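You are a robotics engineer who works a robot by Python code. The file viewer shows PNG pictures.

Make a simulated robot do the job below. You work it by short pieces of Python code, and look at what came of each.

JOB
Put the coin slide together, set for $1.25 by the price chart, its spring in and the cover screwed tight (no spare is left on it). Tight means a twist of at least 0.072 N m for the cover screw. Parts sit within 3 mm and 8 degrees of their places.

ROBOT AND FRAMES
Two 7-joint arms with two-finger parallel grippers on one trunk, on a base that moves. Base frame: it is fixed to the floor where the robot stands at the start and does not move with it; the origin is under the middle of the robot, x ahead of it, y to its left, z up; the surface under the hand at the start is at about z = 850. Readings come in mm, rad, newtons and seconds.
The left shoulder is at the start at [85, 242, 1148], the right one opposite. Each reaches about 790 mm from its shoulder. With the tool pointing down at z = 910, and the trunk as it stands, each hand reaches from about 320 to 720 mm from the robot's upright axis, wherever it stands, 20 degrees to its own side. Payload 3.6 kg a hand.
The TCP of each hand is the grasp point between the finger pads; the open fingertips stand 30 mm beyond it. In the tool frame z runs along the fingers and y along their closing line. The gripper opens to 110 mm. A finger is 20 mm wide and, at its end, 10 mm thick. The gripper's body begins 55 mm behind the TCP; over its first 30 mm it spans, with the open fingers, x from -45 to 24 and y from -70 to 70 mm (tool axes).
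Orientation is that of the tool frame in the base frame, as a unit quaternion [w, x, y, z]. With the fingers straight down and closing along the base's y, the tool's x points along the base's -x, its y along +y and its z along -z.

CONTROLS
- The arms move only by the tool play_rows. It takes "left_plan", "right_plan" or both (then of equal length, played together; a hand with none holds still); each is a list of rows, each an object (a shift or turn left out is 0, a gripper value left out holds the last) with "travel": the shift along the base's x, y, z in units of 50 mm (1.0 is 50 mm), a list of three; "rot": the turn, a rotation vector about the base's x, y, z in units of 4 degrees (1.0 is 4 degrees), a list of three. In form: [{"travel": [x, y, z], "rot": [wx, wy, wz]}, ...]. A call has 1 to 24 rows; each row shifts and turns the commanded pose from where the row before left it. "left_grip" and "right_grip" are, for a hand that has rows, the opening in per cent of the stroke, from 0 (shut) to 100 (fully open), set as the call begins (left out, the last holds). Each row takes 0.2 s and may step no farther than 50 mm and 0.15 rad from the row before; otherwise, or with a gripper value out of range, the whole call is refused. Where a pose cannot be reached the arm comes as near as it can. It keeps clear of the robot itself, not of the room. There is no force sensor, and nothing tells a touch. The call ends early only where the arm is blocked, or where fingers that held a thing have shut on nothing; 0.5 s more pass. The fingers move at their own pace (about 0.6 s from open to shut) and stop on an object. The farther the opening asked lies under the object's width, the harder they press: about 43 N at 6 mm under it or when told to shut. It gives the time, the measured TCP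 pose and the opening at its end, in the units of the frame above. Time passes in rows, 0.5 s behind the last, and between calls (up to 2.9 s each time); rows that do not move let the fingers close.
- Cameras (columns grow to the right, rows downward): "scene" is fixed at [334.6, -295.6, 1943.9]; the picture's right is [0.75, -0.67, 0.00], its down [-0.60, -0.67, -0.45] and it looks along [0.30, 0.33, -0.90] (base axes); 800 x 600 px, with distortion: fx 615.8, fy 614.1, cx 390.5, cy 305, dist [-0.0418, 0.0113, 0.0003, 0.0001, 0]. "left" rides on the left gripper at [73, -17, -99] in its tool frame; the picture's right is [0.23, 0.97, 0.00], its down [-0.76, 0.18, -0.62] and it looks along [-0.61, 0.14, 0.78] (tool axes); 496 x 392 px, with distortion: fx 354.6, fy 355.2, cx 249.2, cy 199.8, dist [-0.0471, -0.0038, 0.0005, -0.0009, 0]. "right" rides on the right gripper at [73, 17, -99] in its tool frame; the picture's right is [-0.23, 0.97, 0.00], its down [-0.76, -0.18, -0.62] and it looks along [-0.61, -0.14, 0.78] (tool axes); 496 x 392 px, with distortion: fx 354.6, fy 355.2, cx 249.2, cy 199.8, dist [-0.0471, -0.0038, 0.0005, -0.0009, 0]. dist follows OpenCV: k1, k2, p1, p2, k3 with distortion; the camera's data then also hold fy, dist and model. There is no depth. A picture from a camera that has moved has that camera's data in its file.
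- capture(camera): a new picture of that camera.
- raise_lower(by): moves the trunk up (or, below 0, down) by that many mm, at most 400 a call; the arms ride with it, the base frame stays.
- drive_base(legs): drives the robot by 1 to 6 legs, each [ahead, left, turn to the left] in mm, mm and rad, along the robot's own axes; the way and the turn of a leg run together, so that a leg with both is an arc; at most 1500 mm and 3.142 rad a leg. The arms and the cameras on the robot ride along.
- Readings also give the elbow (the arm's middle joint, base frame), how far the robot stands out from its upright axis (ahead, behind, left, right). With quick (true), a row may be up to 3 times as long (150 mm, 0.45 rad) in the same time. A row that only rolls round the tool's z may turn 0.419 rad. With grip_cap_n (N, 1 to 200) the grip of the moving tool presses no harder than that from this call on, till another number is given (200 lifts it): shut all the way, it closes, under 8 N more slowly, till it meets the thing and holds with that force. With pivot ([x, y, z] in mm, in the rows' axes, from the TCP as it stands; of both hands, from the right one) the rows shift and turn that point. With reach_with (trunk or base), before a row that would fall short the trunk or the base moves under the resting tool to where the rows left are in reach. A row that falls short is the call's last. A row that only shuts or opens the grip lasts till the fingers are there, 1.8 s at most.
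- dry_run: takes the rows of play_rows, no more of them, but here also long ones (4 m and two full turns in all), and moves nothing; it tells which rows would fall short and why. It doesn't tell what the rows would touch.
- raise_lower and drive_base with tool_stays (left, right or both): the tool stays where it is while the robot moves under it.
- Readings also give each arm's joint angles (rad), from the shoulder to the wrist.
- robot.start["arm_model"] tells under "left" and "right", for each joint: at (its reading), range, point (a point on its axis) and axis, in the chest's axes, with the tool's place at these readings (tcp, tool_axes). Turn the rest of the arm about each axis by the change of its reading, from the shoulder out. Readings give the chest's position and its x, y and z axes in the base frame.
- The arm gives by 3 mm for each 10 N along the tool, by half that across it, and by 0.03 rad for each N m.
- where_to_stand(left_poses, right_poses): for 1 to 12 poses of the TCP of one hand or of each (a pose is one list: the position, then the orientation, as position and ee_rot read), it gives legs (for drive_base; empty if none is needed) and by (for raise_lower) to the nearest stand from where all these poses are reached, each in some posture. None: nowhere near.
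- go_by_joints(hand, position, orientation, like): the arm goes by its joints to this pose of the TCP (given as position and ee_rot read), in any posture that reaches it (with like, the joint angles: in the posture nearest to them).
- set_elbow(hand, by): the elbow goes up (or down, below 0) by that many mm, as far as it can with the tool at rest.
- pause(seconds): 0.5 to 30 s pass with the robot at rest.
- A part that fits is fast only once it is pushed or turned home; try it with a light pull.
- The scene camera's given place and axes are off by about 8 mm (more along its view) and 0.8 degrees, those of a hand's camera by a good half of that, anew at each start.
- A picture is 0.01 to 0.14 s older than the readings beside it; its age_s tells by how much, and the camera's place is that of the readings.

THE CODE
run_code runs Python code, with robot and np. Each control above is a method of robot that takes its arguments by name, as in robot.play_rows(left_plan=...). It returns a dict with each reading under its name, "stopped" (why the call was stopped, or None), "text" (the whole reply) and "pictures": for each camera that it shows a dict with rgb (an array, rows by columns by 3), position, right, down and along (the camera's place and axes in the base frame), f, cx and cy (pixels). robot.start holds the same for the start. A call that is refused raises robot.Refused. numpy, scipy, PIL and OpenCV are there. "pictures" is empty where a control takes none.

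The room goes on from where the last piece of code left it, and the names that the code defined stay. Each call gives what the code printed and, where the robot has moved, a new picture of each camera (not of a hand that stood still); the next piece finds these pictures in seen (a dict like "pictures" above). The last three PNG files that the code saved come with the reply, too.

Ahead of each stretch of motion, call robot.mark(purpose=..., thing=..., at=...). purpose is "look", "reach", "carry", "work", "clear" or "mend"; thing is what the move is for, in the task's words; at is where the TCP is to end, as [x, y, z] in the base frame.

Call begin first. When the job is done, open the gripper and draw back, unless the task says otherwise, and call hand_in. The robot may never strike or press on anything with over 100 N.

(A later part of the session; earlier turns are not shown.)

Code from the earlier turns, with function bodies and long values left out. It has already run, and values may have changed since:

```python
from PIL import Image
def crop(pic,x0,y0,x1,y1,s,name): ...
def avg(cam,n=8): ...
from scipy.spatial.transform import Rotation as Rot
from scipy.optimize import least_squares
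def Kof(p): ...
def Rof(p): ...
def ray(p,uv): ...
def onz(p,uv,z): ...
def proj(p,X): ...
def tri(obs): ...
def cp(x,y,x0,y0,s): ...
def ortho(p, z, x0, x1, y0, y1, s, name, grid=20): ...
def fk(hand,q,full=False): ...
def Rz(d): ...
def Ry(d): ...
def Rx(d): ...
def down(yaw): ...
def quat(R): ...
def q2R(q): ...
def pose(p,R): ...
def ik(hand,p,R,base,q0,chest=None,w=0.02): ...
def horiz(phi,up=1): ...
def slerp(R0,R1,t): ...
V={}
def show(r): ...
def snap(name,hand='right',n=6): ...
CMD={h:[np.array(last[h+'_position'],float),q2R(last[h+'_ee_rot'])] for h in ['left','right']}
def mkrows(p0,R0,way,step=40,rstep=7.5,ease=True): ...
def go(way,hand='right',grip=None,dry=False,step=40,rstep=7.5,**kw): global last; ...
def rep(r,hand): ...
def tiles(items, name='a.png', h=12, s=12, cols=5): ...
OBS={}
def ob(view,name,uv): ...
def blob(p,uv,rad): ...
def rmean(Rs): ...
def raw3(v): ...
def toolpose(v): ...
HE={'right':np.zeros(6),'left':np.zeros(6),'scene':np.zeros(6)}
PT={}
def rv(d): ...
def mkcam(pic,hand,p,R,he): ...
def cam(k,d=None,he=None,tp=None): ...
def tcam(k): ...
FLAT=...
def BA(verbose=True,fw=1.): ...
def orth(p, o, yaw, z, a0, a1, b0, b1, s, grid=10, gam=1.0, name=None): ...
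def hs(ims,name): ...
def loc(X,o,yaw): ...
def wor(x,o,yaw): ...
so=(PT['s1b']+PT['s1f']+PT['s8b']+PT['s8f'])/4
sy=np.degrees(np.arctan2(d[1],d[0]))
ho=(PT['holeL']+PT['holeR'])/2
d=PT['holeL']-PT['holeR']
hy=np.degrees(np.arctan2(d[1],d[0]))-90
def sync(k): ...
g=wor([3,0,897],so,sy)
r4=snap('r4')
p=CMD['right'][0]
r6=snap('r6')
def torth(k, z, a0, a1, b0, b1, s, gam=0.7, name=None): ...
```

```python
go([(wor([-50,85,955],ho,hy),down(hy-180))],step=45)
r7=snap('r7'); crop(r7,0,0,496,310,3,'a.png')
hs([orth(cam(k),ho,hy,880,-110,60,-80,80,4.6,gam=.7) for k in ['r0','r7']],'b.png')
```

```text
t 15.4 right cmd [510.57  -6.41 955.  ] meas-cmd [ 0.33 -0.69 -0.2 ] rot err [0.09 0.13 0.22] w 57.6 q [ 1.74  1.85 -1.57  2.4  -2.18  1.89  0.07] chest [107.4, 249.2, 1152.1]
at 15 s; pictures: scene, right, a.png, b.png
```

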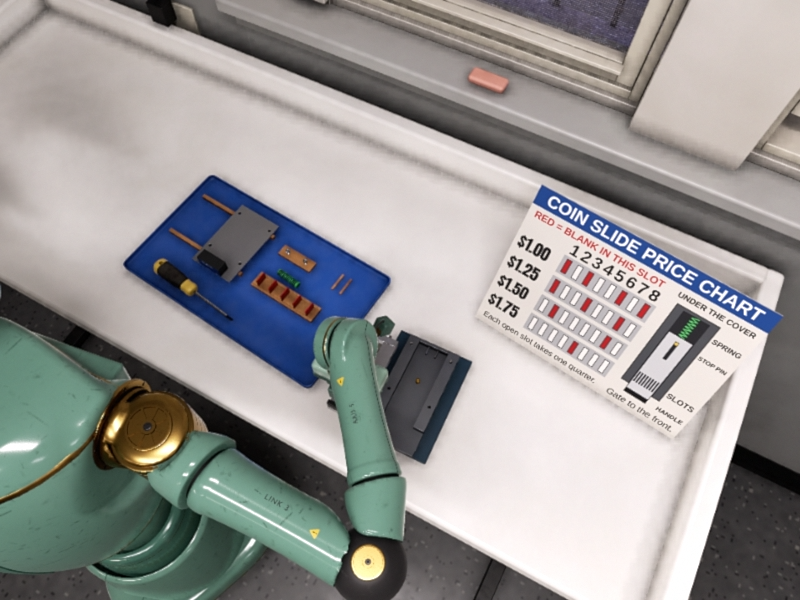

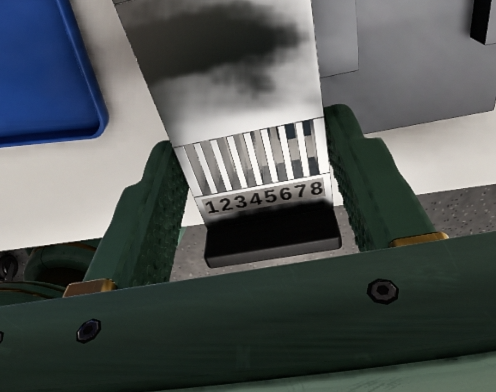

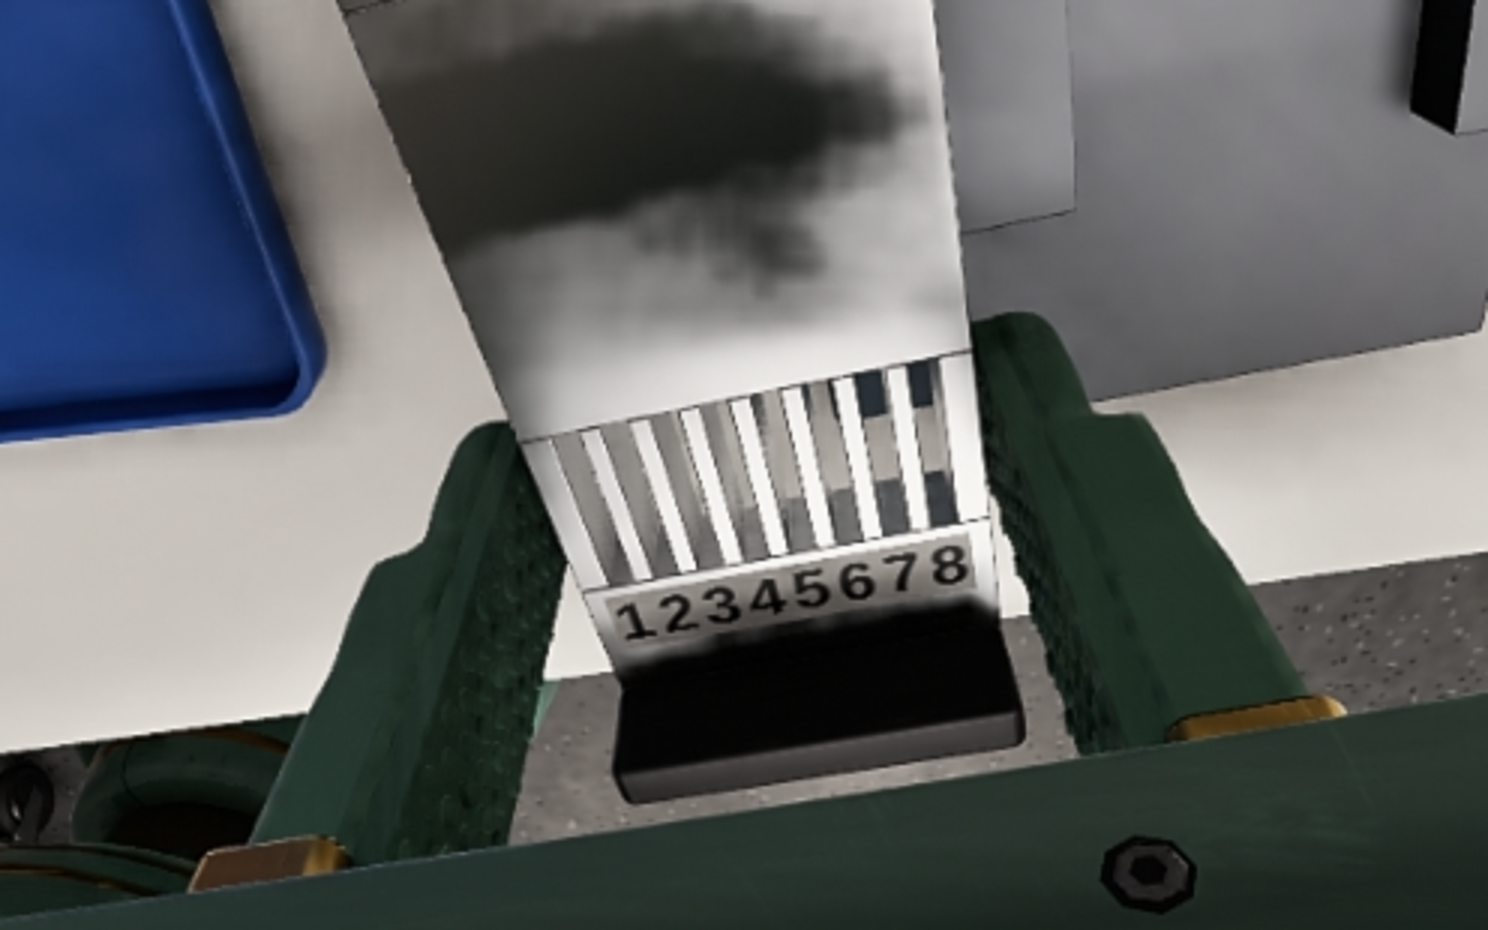

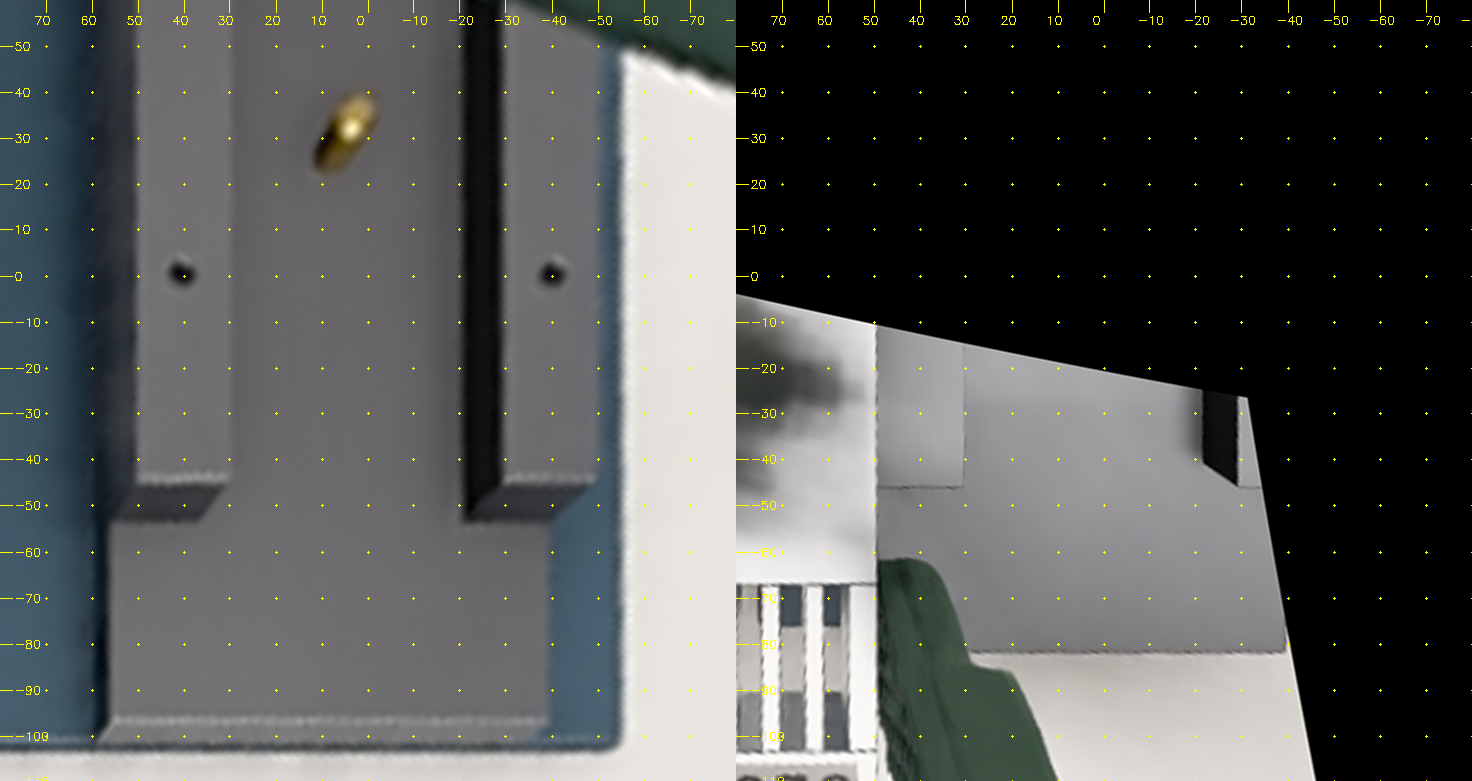

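```python
sync('r7')
go([(wor([-61,12,934],ho,hy),down(hy-180),2),(wor([-62,0.4,920],ho,hy),None,2)])
r8=snap('r8'); crop(r8,0,0,496,310,3,'a.png')
hs([orth(cam(k),ho,hy,880,-100,20,-60,60,6.4,gam=.7) for k in ['r7','r8']],'b.png')
s8=avg('scene'); crop(s8,335,315,490,475,7,'c.png')
```

```text
sync r7 actual-cmd [ 0.24 -0.72 -0.32] [0.16 0.14 0.29]
t 16.8 right cmd [531.52 -89.25 920.  ] meas-cmd [-0.42  0.15  0.5 ] rot err [-0.47  0.02  0.1 ] w 57.6 q [ 1.68  2.01 -1.65  2.22 -2.17  1.72 -0.18] chest [107.1, 249.1, 1151.8]
at 17 s; pictures: scene, right, a.png, b.png, c.png
```

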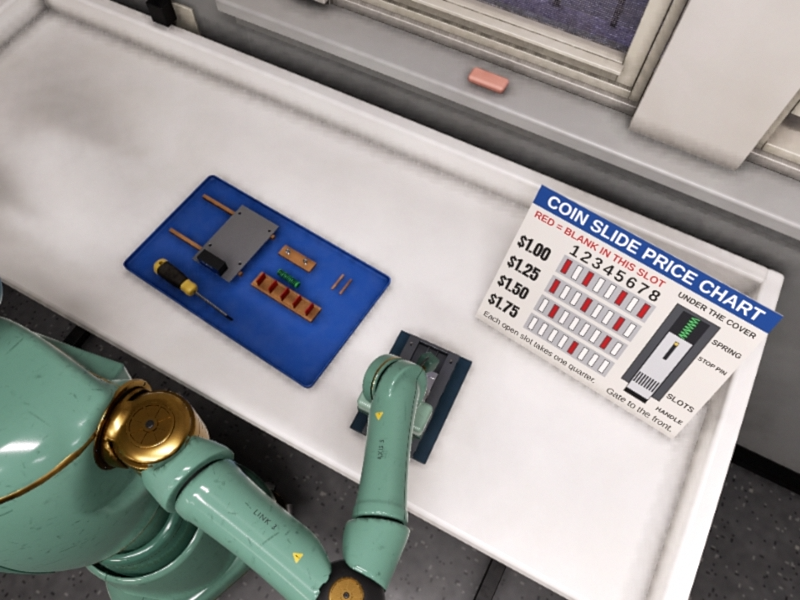

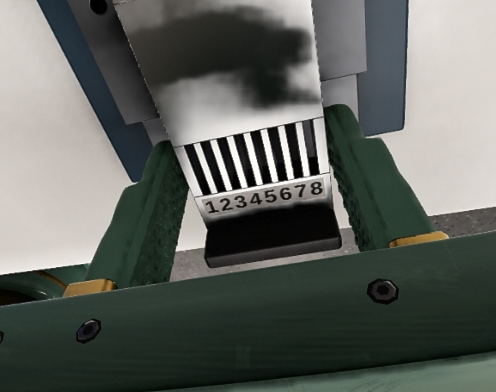

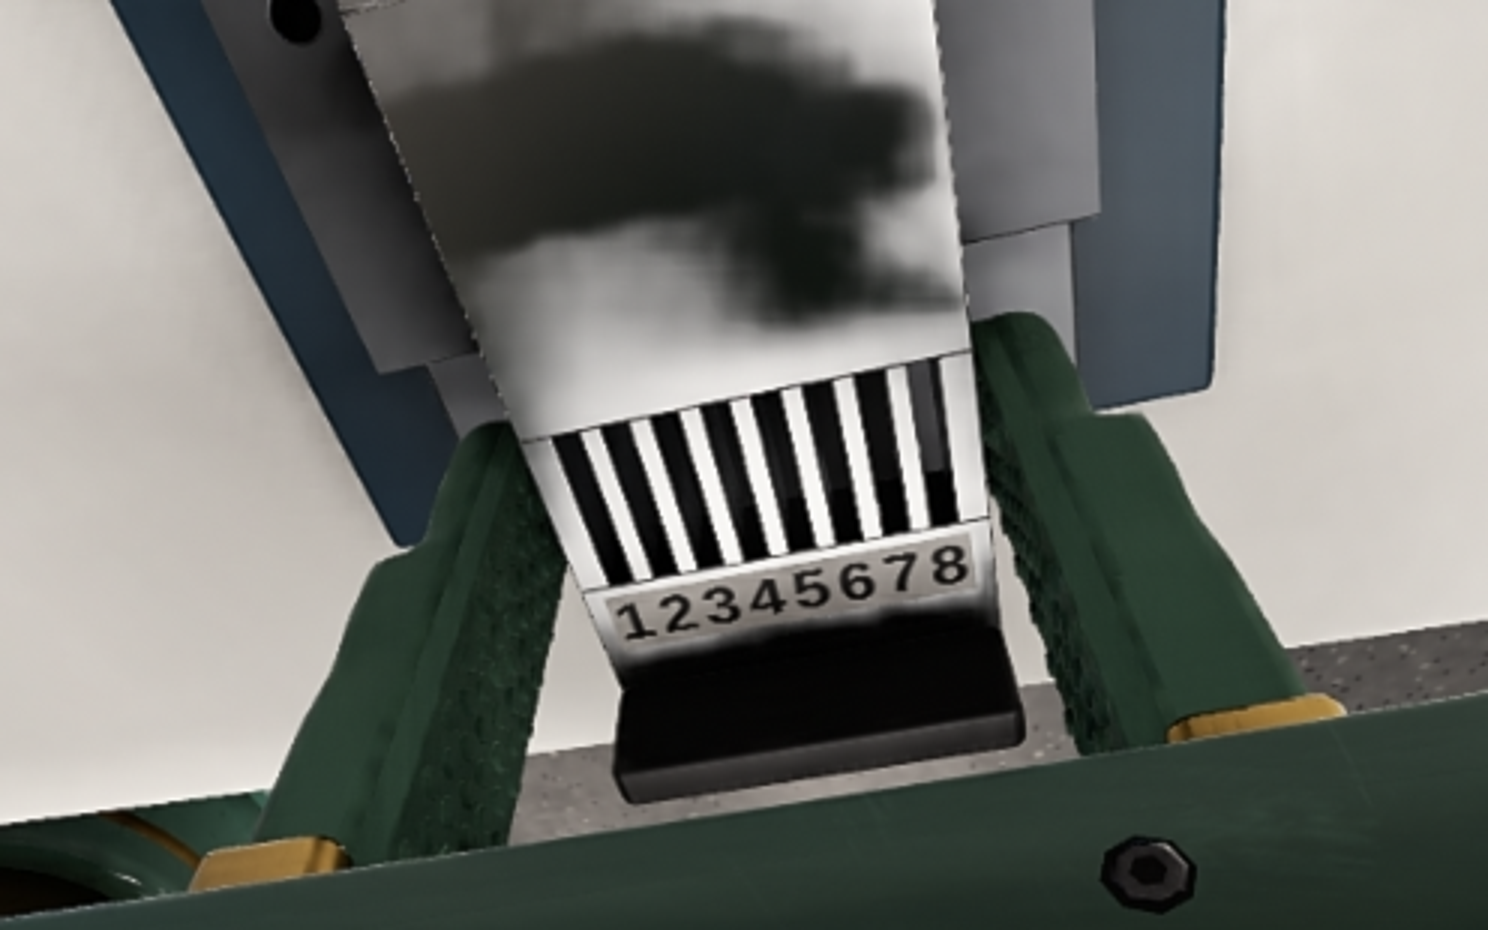

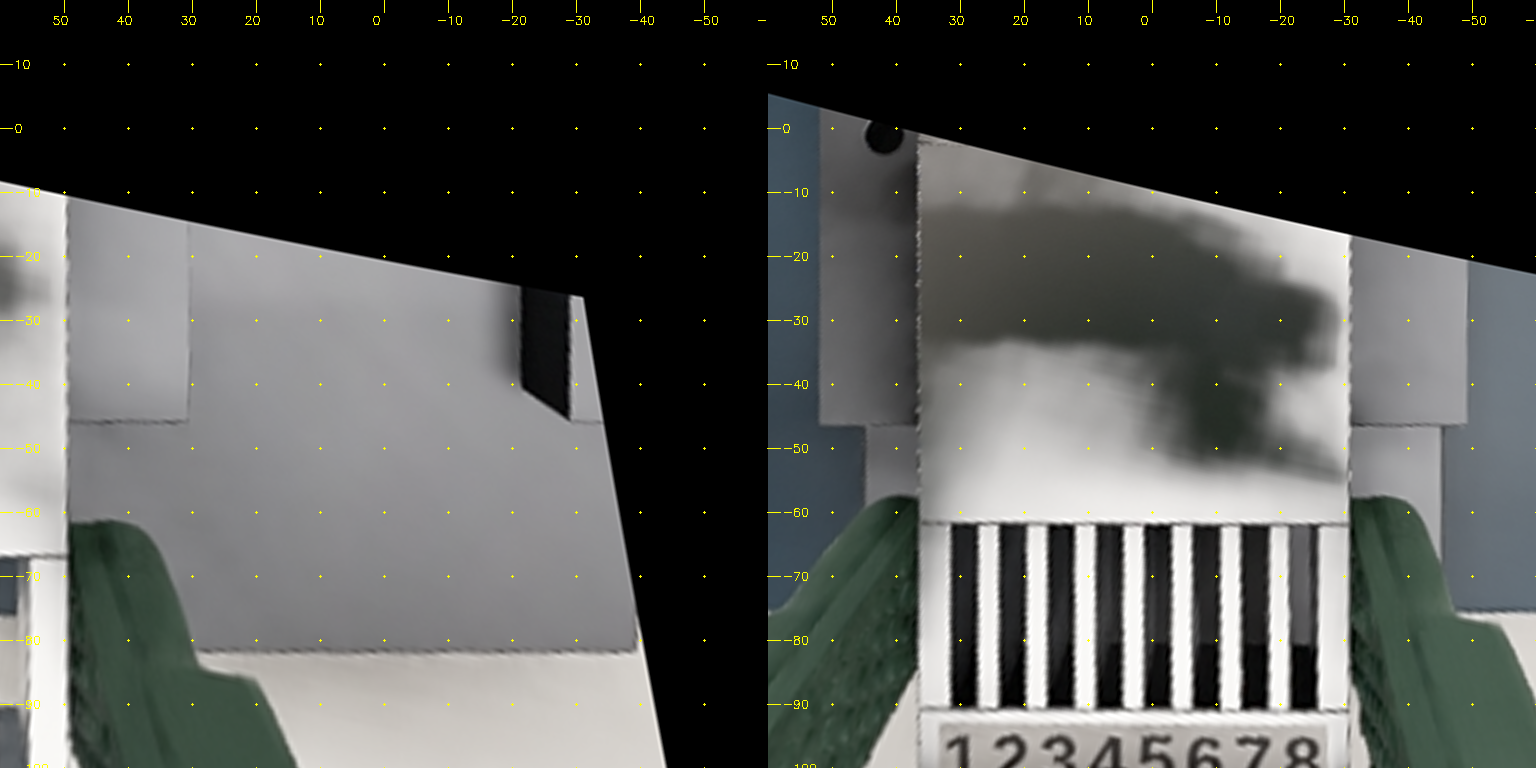

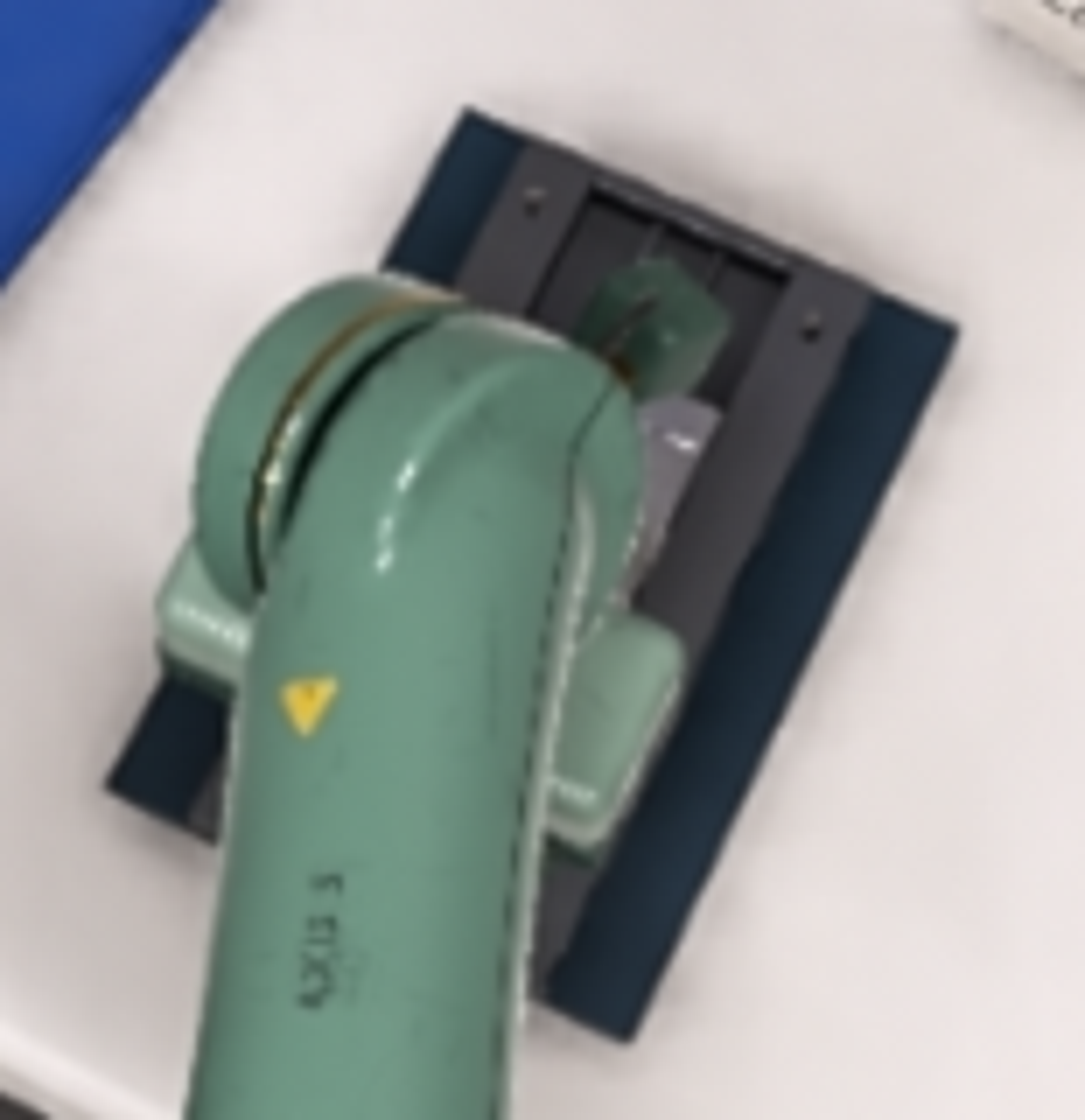

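```python
for n,a in [('railLi',(679,513)),('railRi',(406,657)),('railRib',(412,606)),('floorFR',(166,492))]: ob('r0',n,cp(*a,150,130,7))
for n,a in [('railLi',(1076,209)),('railRi',(1456,135)),('railRib',(1411,108)),('floorFR',(1481,329))]: ob('r7',n,cp(*a,0,0,3))
for n,a in [('railLo',(379,374)),('railRo',(1101,213)),('holeL',(295,16)),('baseFL',(396,550)),('baseFR',(1212,388))]: ob('r8',n,cp(*a,0,0,3))
ob('r6','cFL',blob(r6,(362.5,38),9))
FLAT[3]+=['railLi','railRi']; FLAT.append(['railRib','floorFR'])
BA()
for n in FLAT[3]+FLAT[4]+FLAT[5]+['pin']: print(n,loc(PT[n],ho,hy))
for n in FLAT[1]: print(n,loc(PT[n],so,sy))
from scipy.ndimage import map_coordinates, gaussian_filter1d
def samp(c,X,ch=None):
    uv=proj(c,X.reshape(-1,3)).reshape(-1,2); im=np.asarray(c['rgb'],float); g=im.mean(2) if ch is None else im@np.array(ch,float)
    return map_coordinates(g,[uv[:,1],uv[:,0]],order=3,mode='nearest').reshape(X.shape[:-1])
def edge(c,o,yaw,z,axis,pos,t0,t1,w=1.5,n=24,ch=None):
    # axis 'a': line running along a at b=pos
    t=np.linspace(t0,t1,n*3); s=np.linspace(-w,w,int(w*40)+1)+pos; T,Sx=np.meshgrid(t,s,indexing='ij')
    L=np.stack([T,Sx,0*T+z] if axis=='a' else [Sx,T,0*T+z],-1)
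    G=samp(c,wor(L.reshape(-1,3),o,yaw).reshape(L.shape),ch).reshape(n,3,-1).mean(1); t=t.reshape(n,3).mean(1)
    D=gaussian_filter1d(G,3,axis=1,order=1); m=D.mean(0); sg=np.sign(m[np.abs(m).argmax()]); e=s[(D*sg).argmax(1)]
    r=least_squares(lambda x:x[0]+x[1]*(t-t.mean())-e,[np.median(e),0],loss='soft_l1',f_scale=.08)
    return round(float(r.x[0]),2),round(float(np.degrees(r.x[1])*(1 if axis=='a' else -1)),2),round(float(np.std(r.fun)),2)
c=cam('r8'); zr=PT['holeL'][2]
print('tool',loc(c['tp'],ho,hy),np.degrees(Rot.from_matrix(c['tR']@down(hy-180).T).as_rotvec()))
print('rails',edge(c,ho,hy,zr,'a',51.3,-44,0),edge(c,ho,hy,zr,'a',-49,-44,-22),edge(c,ho,hy,zr,'b',-46,38,50),edge(c,ho,hy,zr,'b',-46,-44,-33))
zb=PT['baseFL'][2]
print('base',edge(c,ho,hy,zb,'a',76,-85,0,3),edge(c,ho,hy,zb,'a',-74,-85,-32,3))
zs=c['tp'][2]-21.3
print('slide',edge(c,ho,hy,zs,'a',29.5,-45,-3),edge(c,ho,hy,zs,'a',-28.5,-45,-16),edge(c,ho,hy,zs,'b',-51.5,-26,26),edge(c,ho,hy,zs,'b',-76.5,-26,26))
c=cam('sc'); print('scene',edge(c,ho,hy,zb,'a',76,-80,115,4),edge(c,ho,hy,zb,'a',-74,-80,115,4),edge(c,ho,hy,zb,'b',-90,-70,70,4))
c=cam('r0'); print('r0',edge(c,ho,hy,zb,'a',76,-80,115,4),edge(c,ho,hy,zb,'a',-74,-80,60,4),edge(c,ho,hy,zb,'b',-90,-70,70,4),edge(c,ho,hy,zr,'a',-29,-40,50,3))
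```

```text
l0 rms 0.22 d [ 0.52  0.71 -0.04  0.    0.    0.02] []
r0 rms 0.23 d [ 0.56  0.79  0.3  -0.01 -0.03  0.01] []
r1 rms 0.25 d [ 0.07 -0.12 -0.05 -0.01  0.   -0.01] [('gateBL', array([-0.81, -0.11])), ('gateFL', array([-0.34,  0.76]))]
r2 rms 0.2 d [-0.14  0.08  0.1  -0.01 -0.   -0.01] []
r3 rms 0.12 d [ 0.44 -0.11 -0.3  -0.01 -0.02 -0.  ] []
r4 rms 0.14 d [-0.27  0.45  0.13  0.02  0.    0.01] []
r6 rms 0.14 d [-0.11 -0.25  0.1  -0.02  0.   -0.01] []
r7 rms 0.07 d [ 0.07 -0.24  0.13 -0.02 -0.01 -0.01] []
r8 rms 0.08 d [-0.06  0.2  -0.24  0.01  0.    0.01] []
sc rms 0.19 d [-0. -0.  0.  0. -0.  0.] []
finger r2 -1 -1 [0.68 0.43]
finger r3 -1 -1 [0.58 0.77]
finger r3 -1 1 [ 0.15 -1.24]
{'right': array([-1.44, -1.83,  2.17, -0.05, -0.29, -0.11]), 'left': array([-2.21,  3.1 ,  1.45, -0.09, -0.01, -0.09]), 'scene': array([ 4.33, -1.1 , -1.84, -0.2 ,  0.18,  0.18])} [-0.35  0.43] sd [0.43 0.29 0.52 0.08 0.09 0.09]
holeL [ -1.07  40.96 882.19]
holeR [ -1.37 -38.96 882.2 ]
railLo [-45.38  50.82 882.18]
railRo [-45.3  -48.32 882.22]
railLi [-45.    30.82 882.23]
railRi [-45.36 -28.29 882.16]
baseFL [-90.33  75.91 855.93]
baseFR [-90.34 -72.81 855.91]
baseBL [122.74  74.69 855.91]
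railRib [-45.36 -28.86 866.62]
floorFR [-90.01 -48.15 866.54]
pin [ 36.58   1.35 878.69]
sBR [120.93 -29.33 876.49]
sBL [120.45  29.36 876.46]
s8b [ 12.55 -22.92 876.42]
s8f [-12.25 -22.48 876.48]
s1b [ 12.66  22.75 876.46]
s1f [-12.17  23.07 876.47]
pinF [ 63.55   0.03 876.49]
pinB [108.51   0.1  876.46]
tool [-62.33   0.73 920.45] [-0.32 -0.02  0.06]
rails (50.78, -0.2, 0.04) (-48.27, -0.26, 0.04) (-45.31, 2.84, 0.4) (-45.8, -0.18, 0.07)
base (75.67, -0.04, 0.03) (-73.07, -0.09, 0.06)
slide (29.55, 0.32, 0.09) (-28.16, -0.16, 0.09) (-51.62, -0.26, 0.07) (-77.0, -0.32, 0.13)
scene (75.51, -0.07, 0.09) (-73.52, 0.0, 0.08) (-91.72, -0.03, 0.13)
r0 (76.15, -0.13, 0.07) (-73.75, -0.06, 0.09) (-91.71, -0.11, 0.05) (-28.51, -0.1, 0.07)
at 17 s; pictures: none, as the robot has not moved
```

```python
ho=wor([-1.2,1.25,0],ho,hy); hy=hy-0.1
def H(a,b,z): return wor([a,b,z],ho,hy)
def hl(X): return loc(X,ho,hy)
sync('r8')
go([(H(-61.2,0,919.5),down(hy-180),1),(H(-61.2,0,916),None,2),(H(-61.2,0,909),None,2)])
r9=snap('r9'); crop(r9,0,0,496,310,3,'a.png')
hs([torth(k,21.2,-50,70,-55,55,6.5) for k in ['r8','r9']],'b.png')
```

```text
sync r8 actual-cmd [-0.43  0.18  0.45] [-0.32 -0.02  0.06]
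t 18.1 right cmd [530.79 -88.51 909.  ] meas-cmd [-0.59 -0.49 -0.6 ] rot err [ 0.25 -0.07 -0.15] w 57.6 q [ 1.68  2.   -1.7   2.21 -2.17  1.67 -0.15] chest [107.0, 249.1, 1151.8]
at 18 s; pictures: scene, right, a.png, b.png
```

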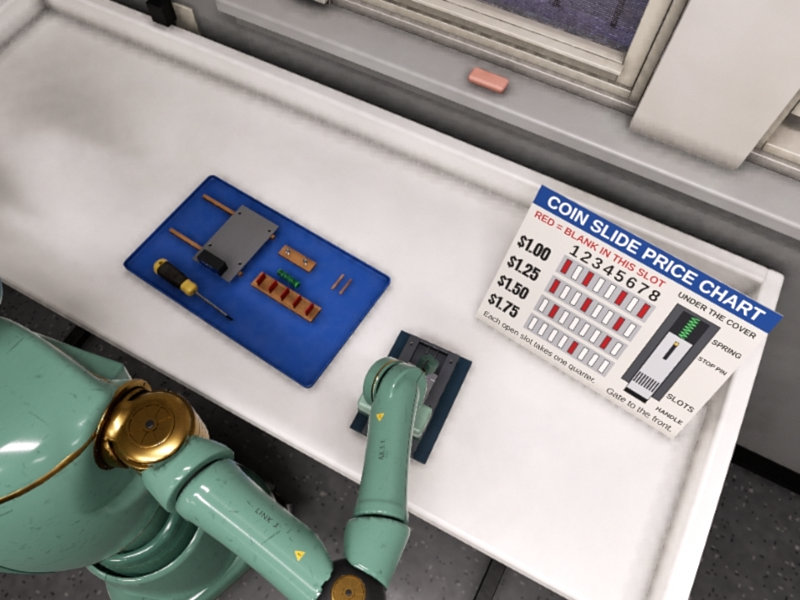

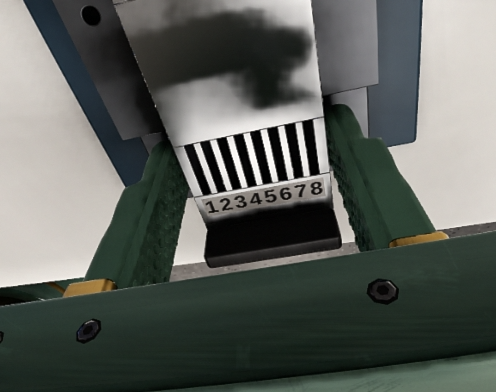

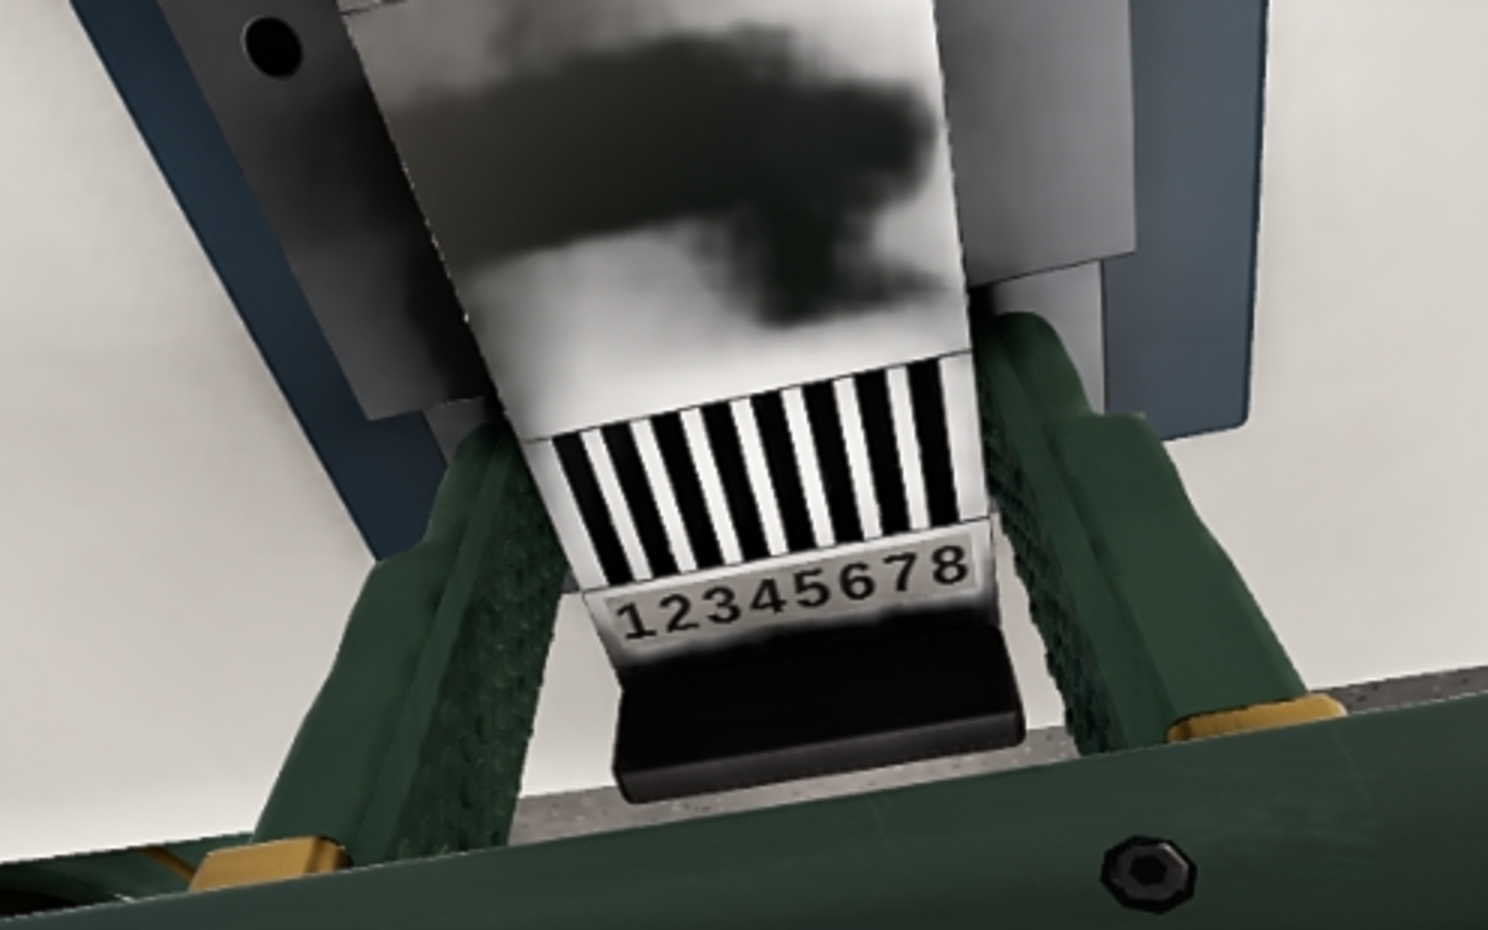

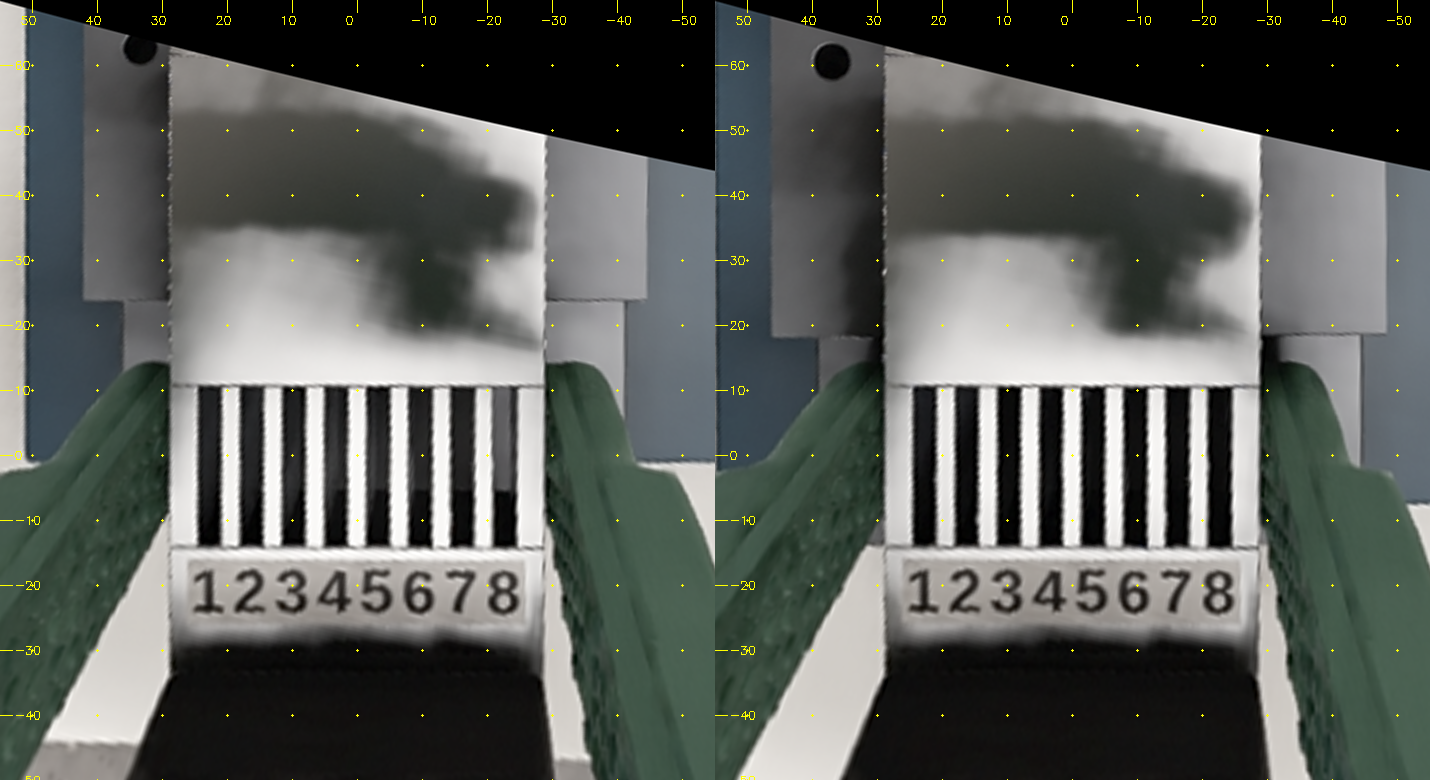

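```python
go([(H(-61.5,0,903.6),None,2),(H(-65.3,0,903.4),None,2)])
r10=snap('r10')
c=cam('r10'); print('tool',hl(c['tp']),hl(cam('r9')['tp']))
hs([torth(k,21.2,-50,70,-55,55,6.5) for k in ['r9','r10']],'b.png')
```

```text
t 19.1 right cmd [526.99 -90.06 903.4 ] meas-cmd [0.51 0.46 0.3 ] rot err [ 0.25 -0.07 -0.15] w 57.6 q [ 1.67  2.02 -1.71  2.22 -2.17  1.64 -0.14] chest [107.2, 249.1, 1151.8]
tool [-64.76  -0.22 903.69] [-60.89   0.27 909.09]
at 19 s; pictures: scene, right, b.png
```

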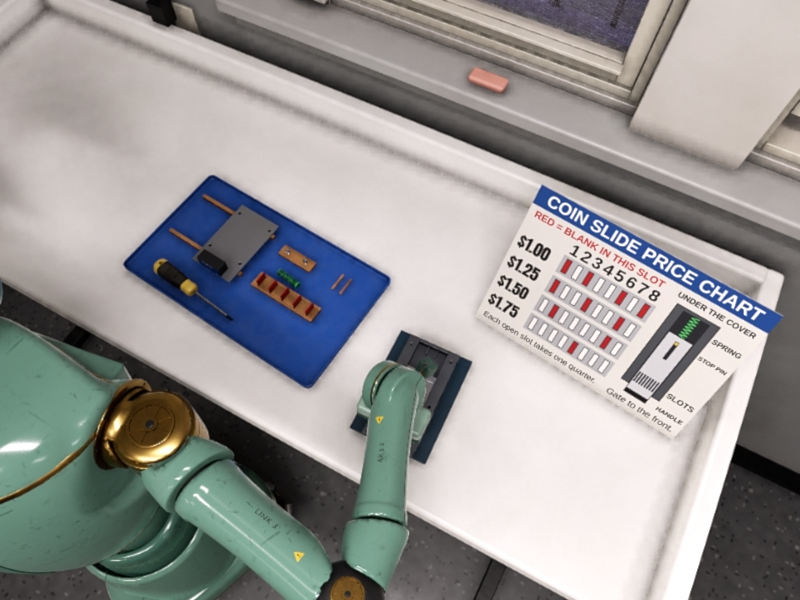

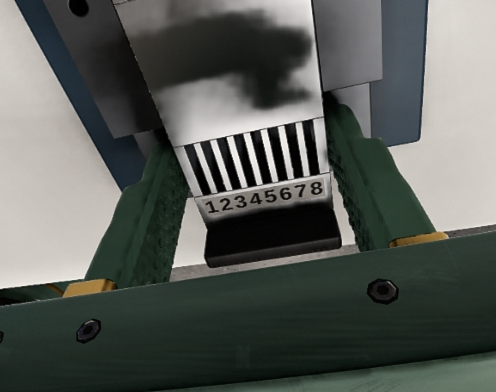

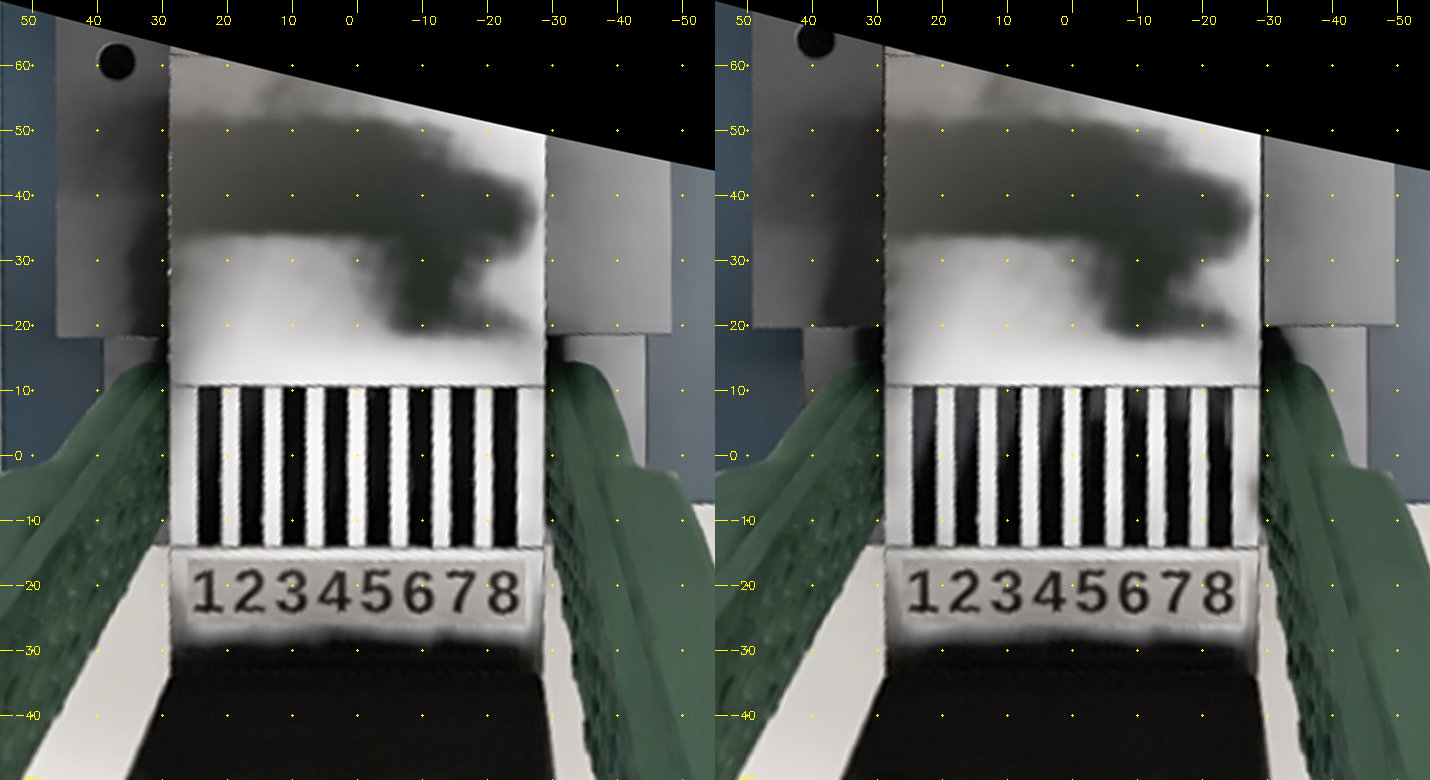

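```python
go([(H(-67.3,0,902.6),None,1)])
r11=snap('r11')
def tc(k): return mkcam(V[k]['pic'],V[k]['hand'],np.zeros(3),down(180),HE[V[k]['hand']])
for k in ['r10','r11']:
    c=tc(k); print(k,hl(cam(k)['tp']),edge(c,(0,0),0,-21.2,'b',21,-44,-35,3),edge(c,(0,0),0,-21.2,'a',49.5,24,55),edge(c,(0,0),0,-21.2,'a',-49.5,24,42),edge(c,(0,0),0,-21.2,'b',10.5,-24,24))
hs([torth(k,21.2,-50,70,-55,55,6.5) for k in ['r10','r11']],'b.png')
```

```text
t 19.7 right cmd [525.14 -90.82 902.6 ] meas-cmd [1.06 0.52 0.6 ] rot err [ 0.24 -0.65 -0.38] w 57.6 q [ 1.68  2.02 -1.72  2.23 -2.17  1.63 -0.13] chest [109.5, 249.5, 1150.6]
r10 [-64.81  -0.23 903.7 ] (19.63, 0.19, 0.04) (49.22, 0.1, 0.08) (-49.6, 0.17, 0.02) (10.75, -0.18, 0.07)
r11 [-65.45   0.42 903.14] (19.65, 0.29, 0.04) (49.42, -0.12, 0.21) (-49.66, 0.03, 0.03) (10.77, -0.19, 0.06)
at 20 s; pictures: scene, b.png
```

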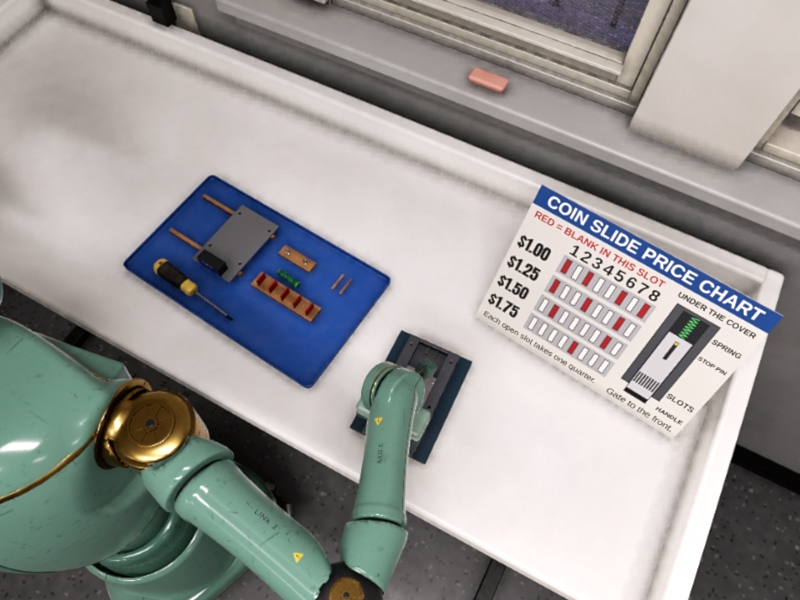

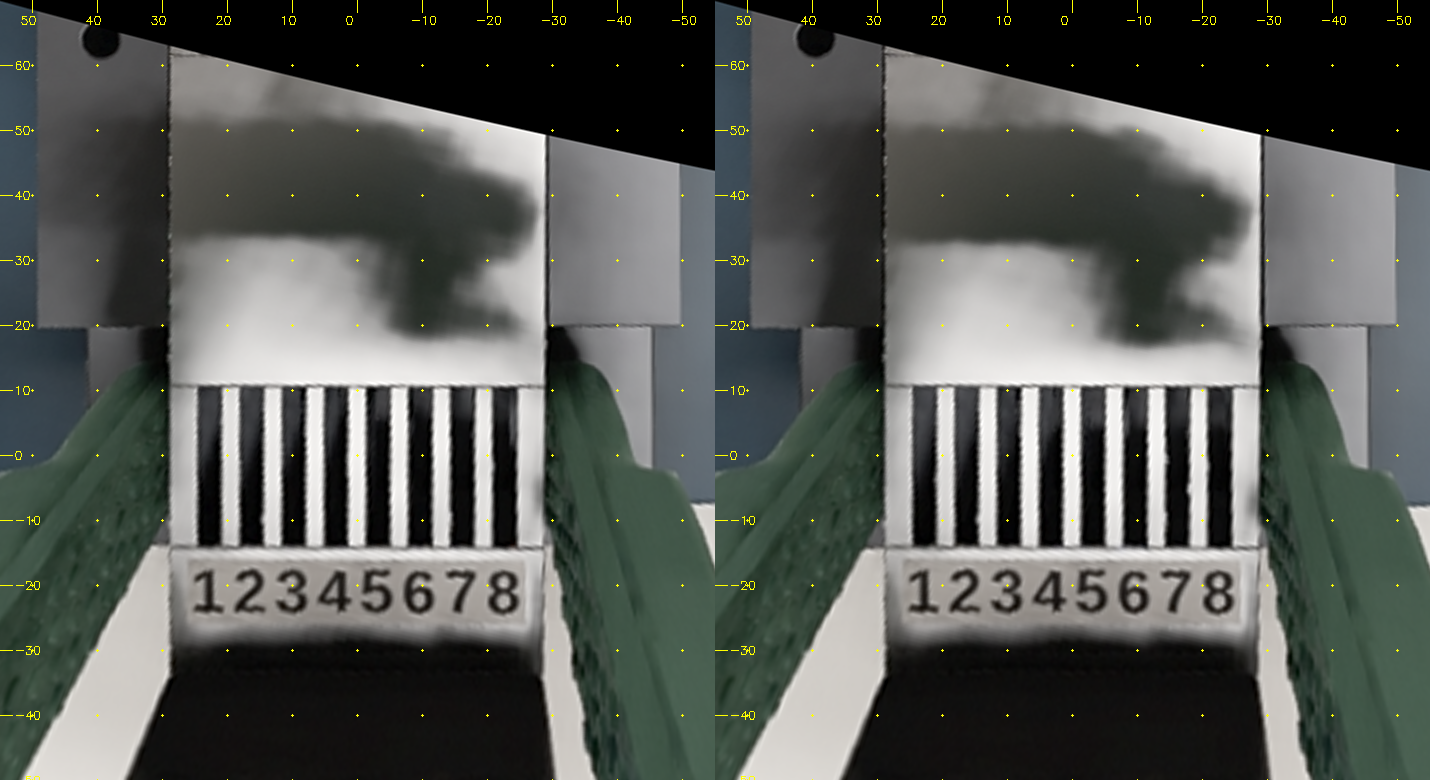

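```python
robot.mark(purpose='clear',thing='slide',at=list(H(-65,0,945)))
go([(H(-65,0,903.5),None,2),(H(-62,0,945),None,2)],grip=74)
robot.mark(purpose='reach',thing='spring',at=[581,283,886])
go([((560,130,950),down(-115)),((580,283,928),down(-79))],grip=30)
r12=snap('r12'); crop(r12,0,0,496,310,3,'a.png')
sc1=avg('scene'); crop(sc1,335,315,490,475,7,'c.png')
orth(cam('r12'),(580,280),14.5,861,-70,70,-70,70,8,gam=.7,name='b.png');
```

```text
t 20.8 right cmd [530.05 -88.82 945.  ] meas-cmd [-2.65 -0.28  1.  ] rot err [ 0.25 -0.07 -0.15] w 73.5 q [ 1.68  2.03 -1.56  2.23 -2.15  1.81 -0.22] chest [106.5, 248.2, 1152.0]
t 23.7 right cmd [580. 283. 928.] meas-cmd [-0.2  1.6 -0.8] rot err [ 0.2   0.43 -0.13] w 30.3 q [ 1.7   0.79 -1.59  1.84 -2.2   1.84 -0.77] chest [106.4, 248.1, 1152.5]
at 24 s; pictures: scene, right, a.png, c.png, b.png
```

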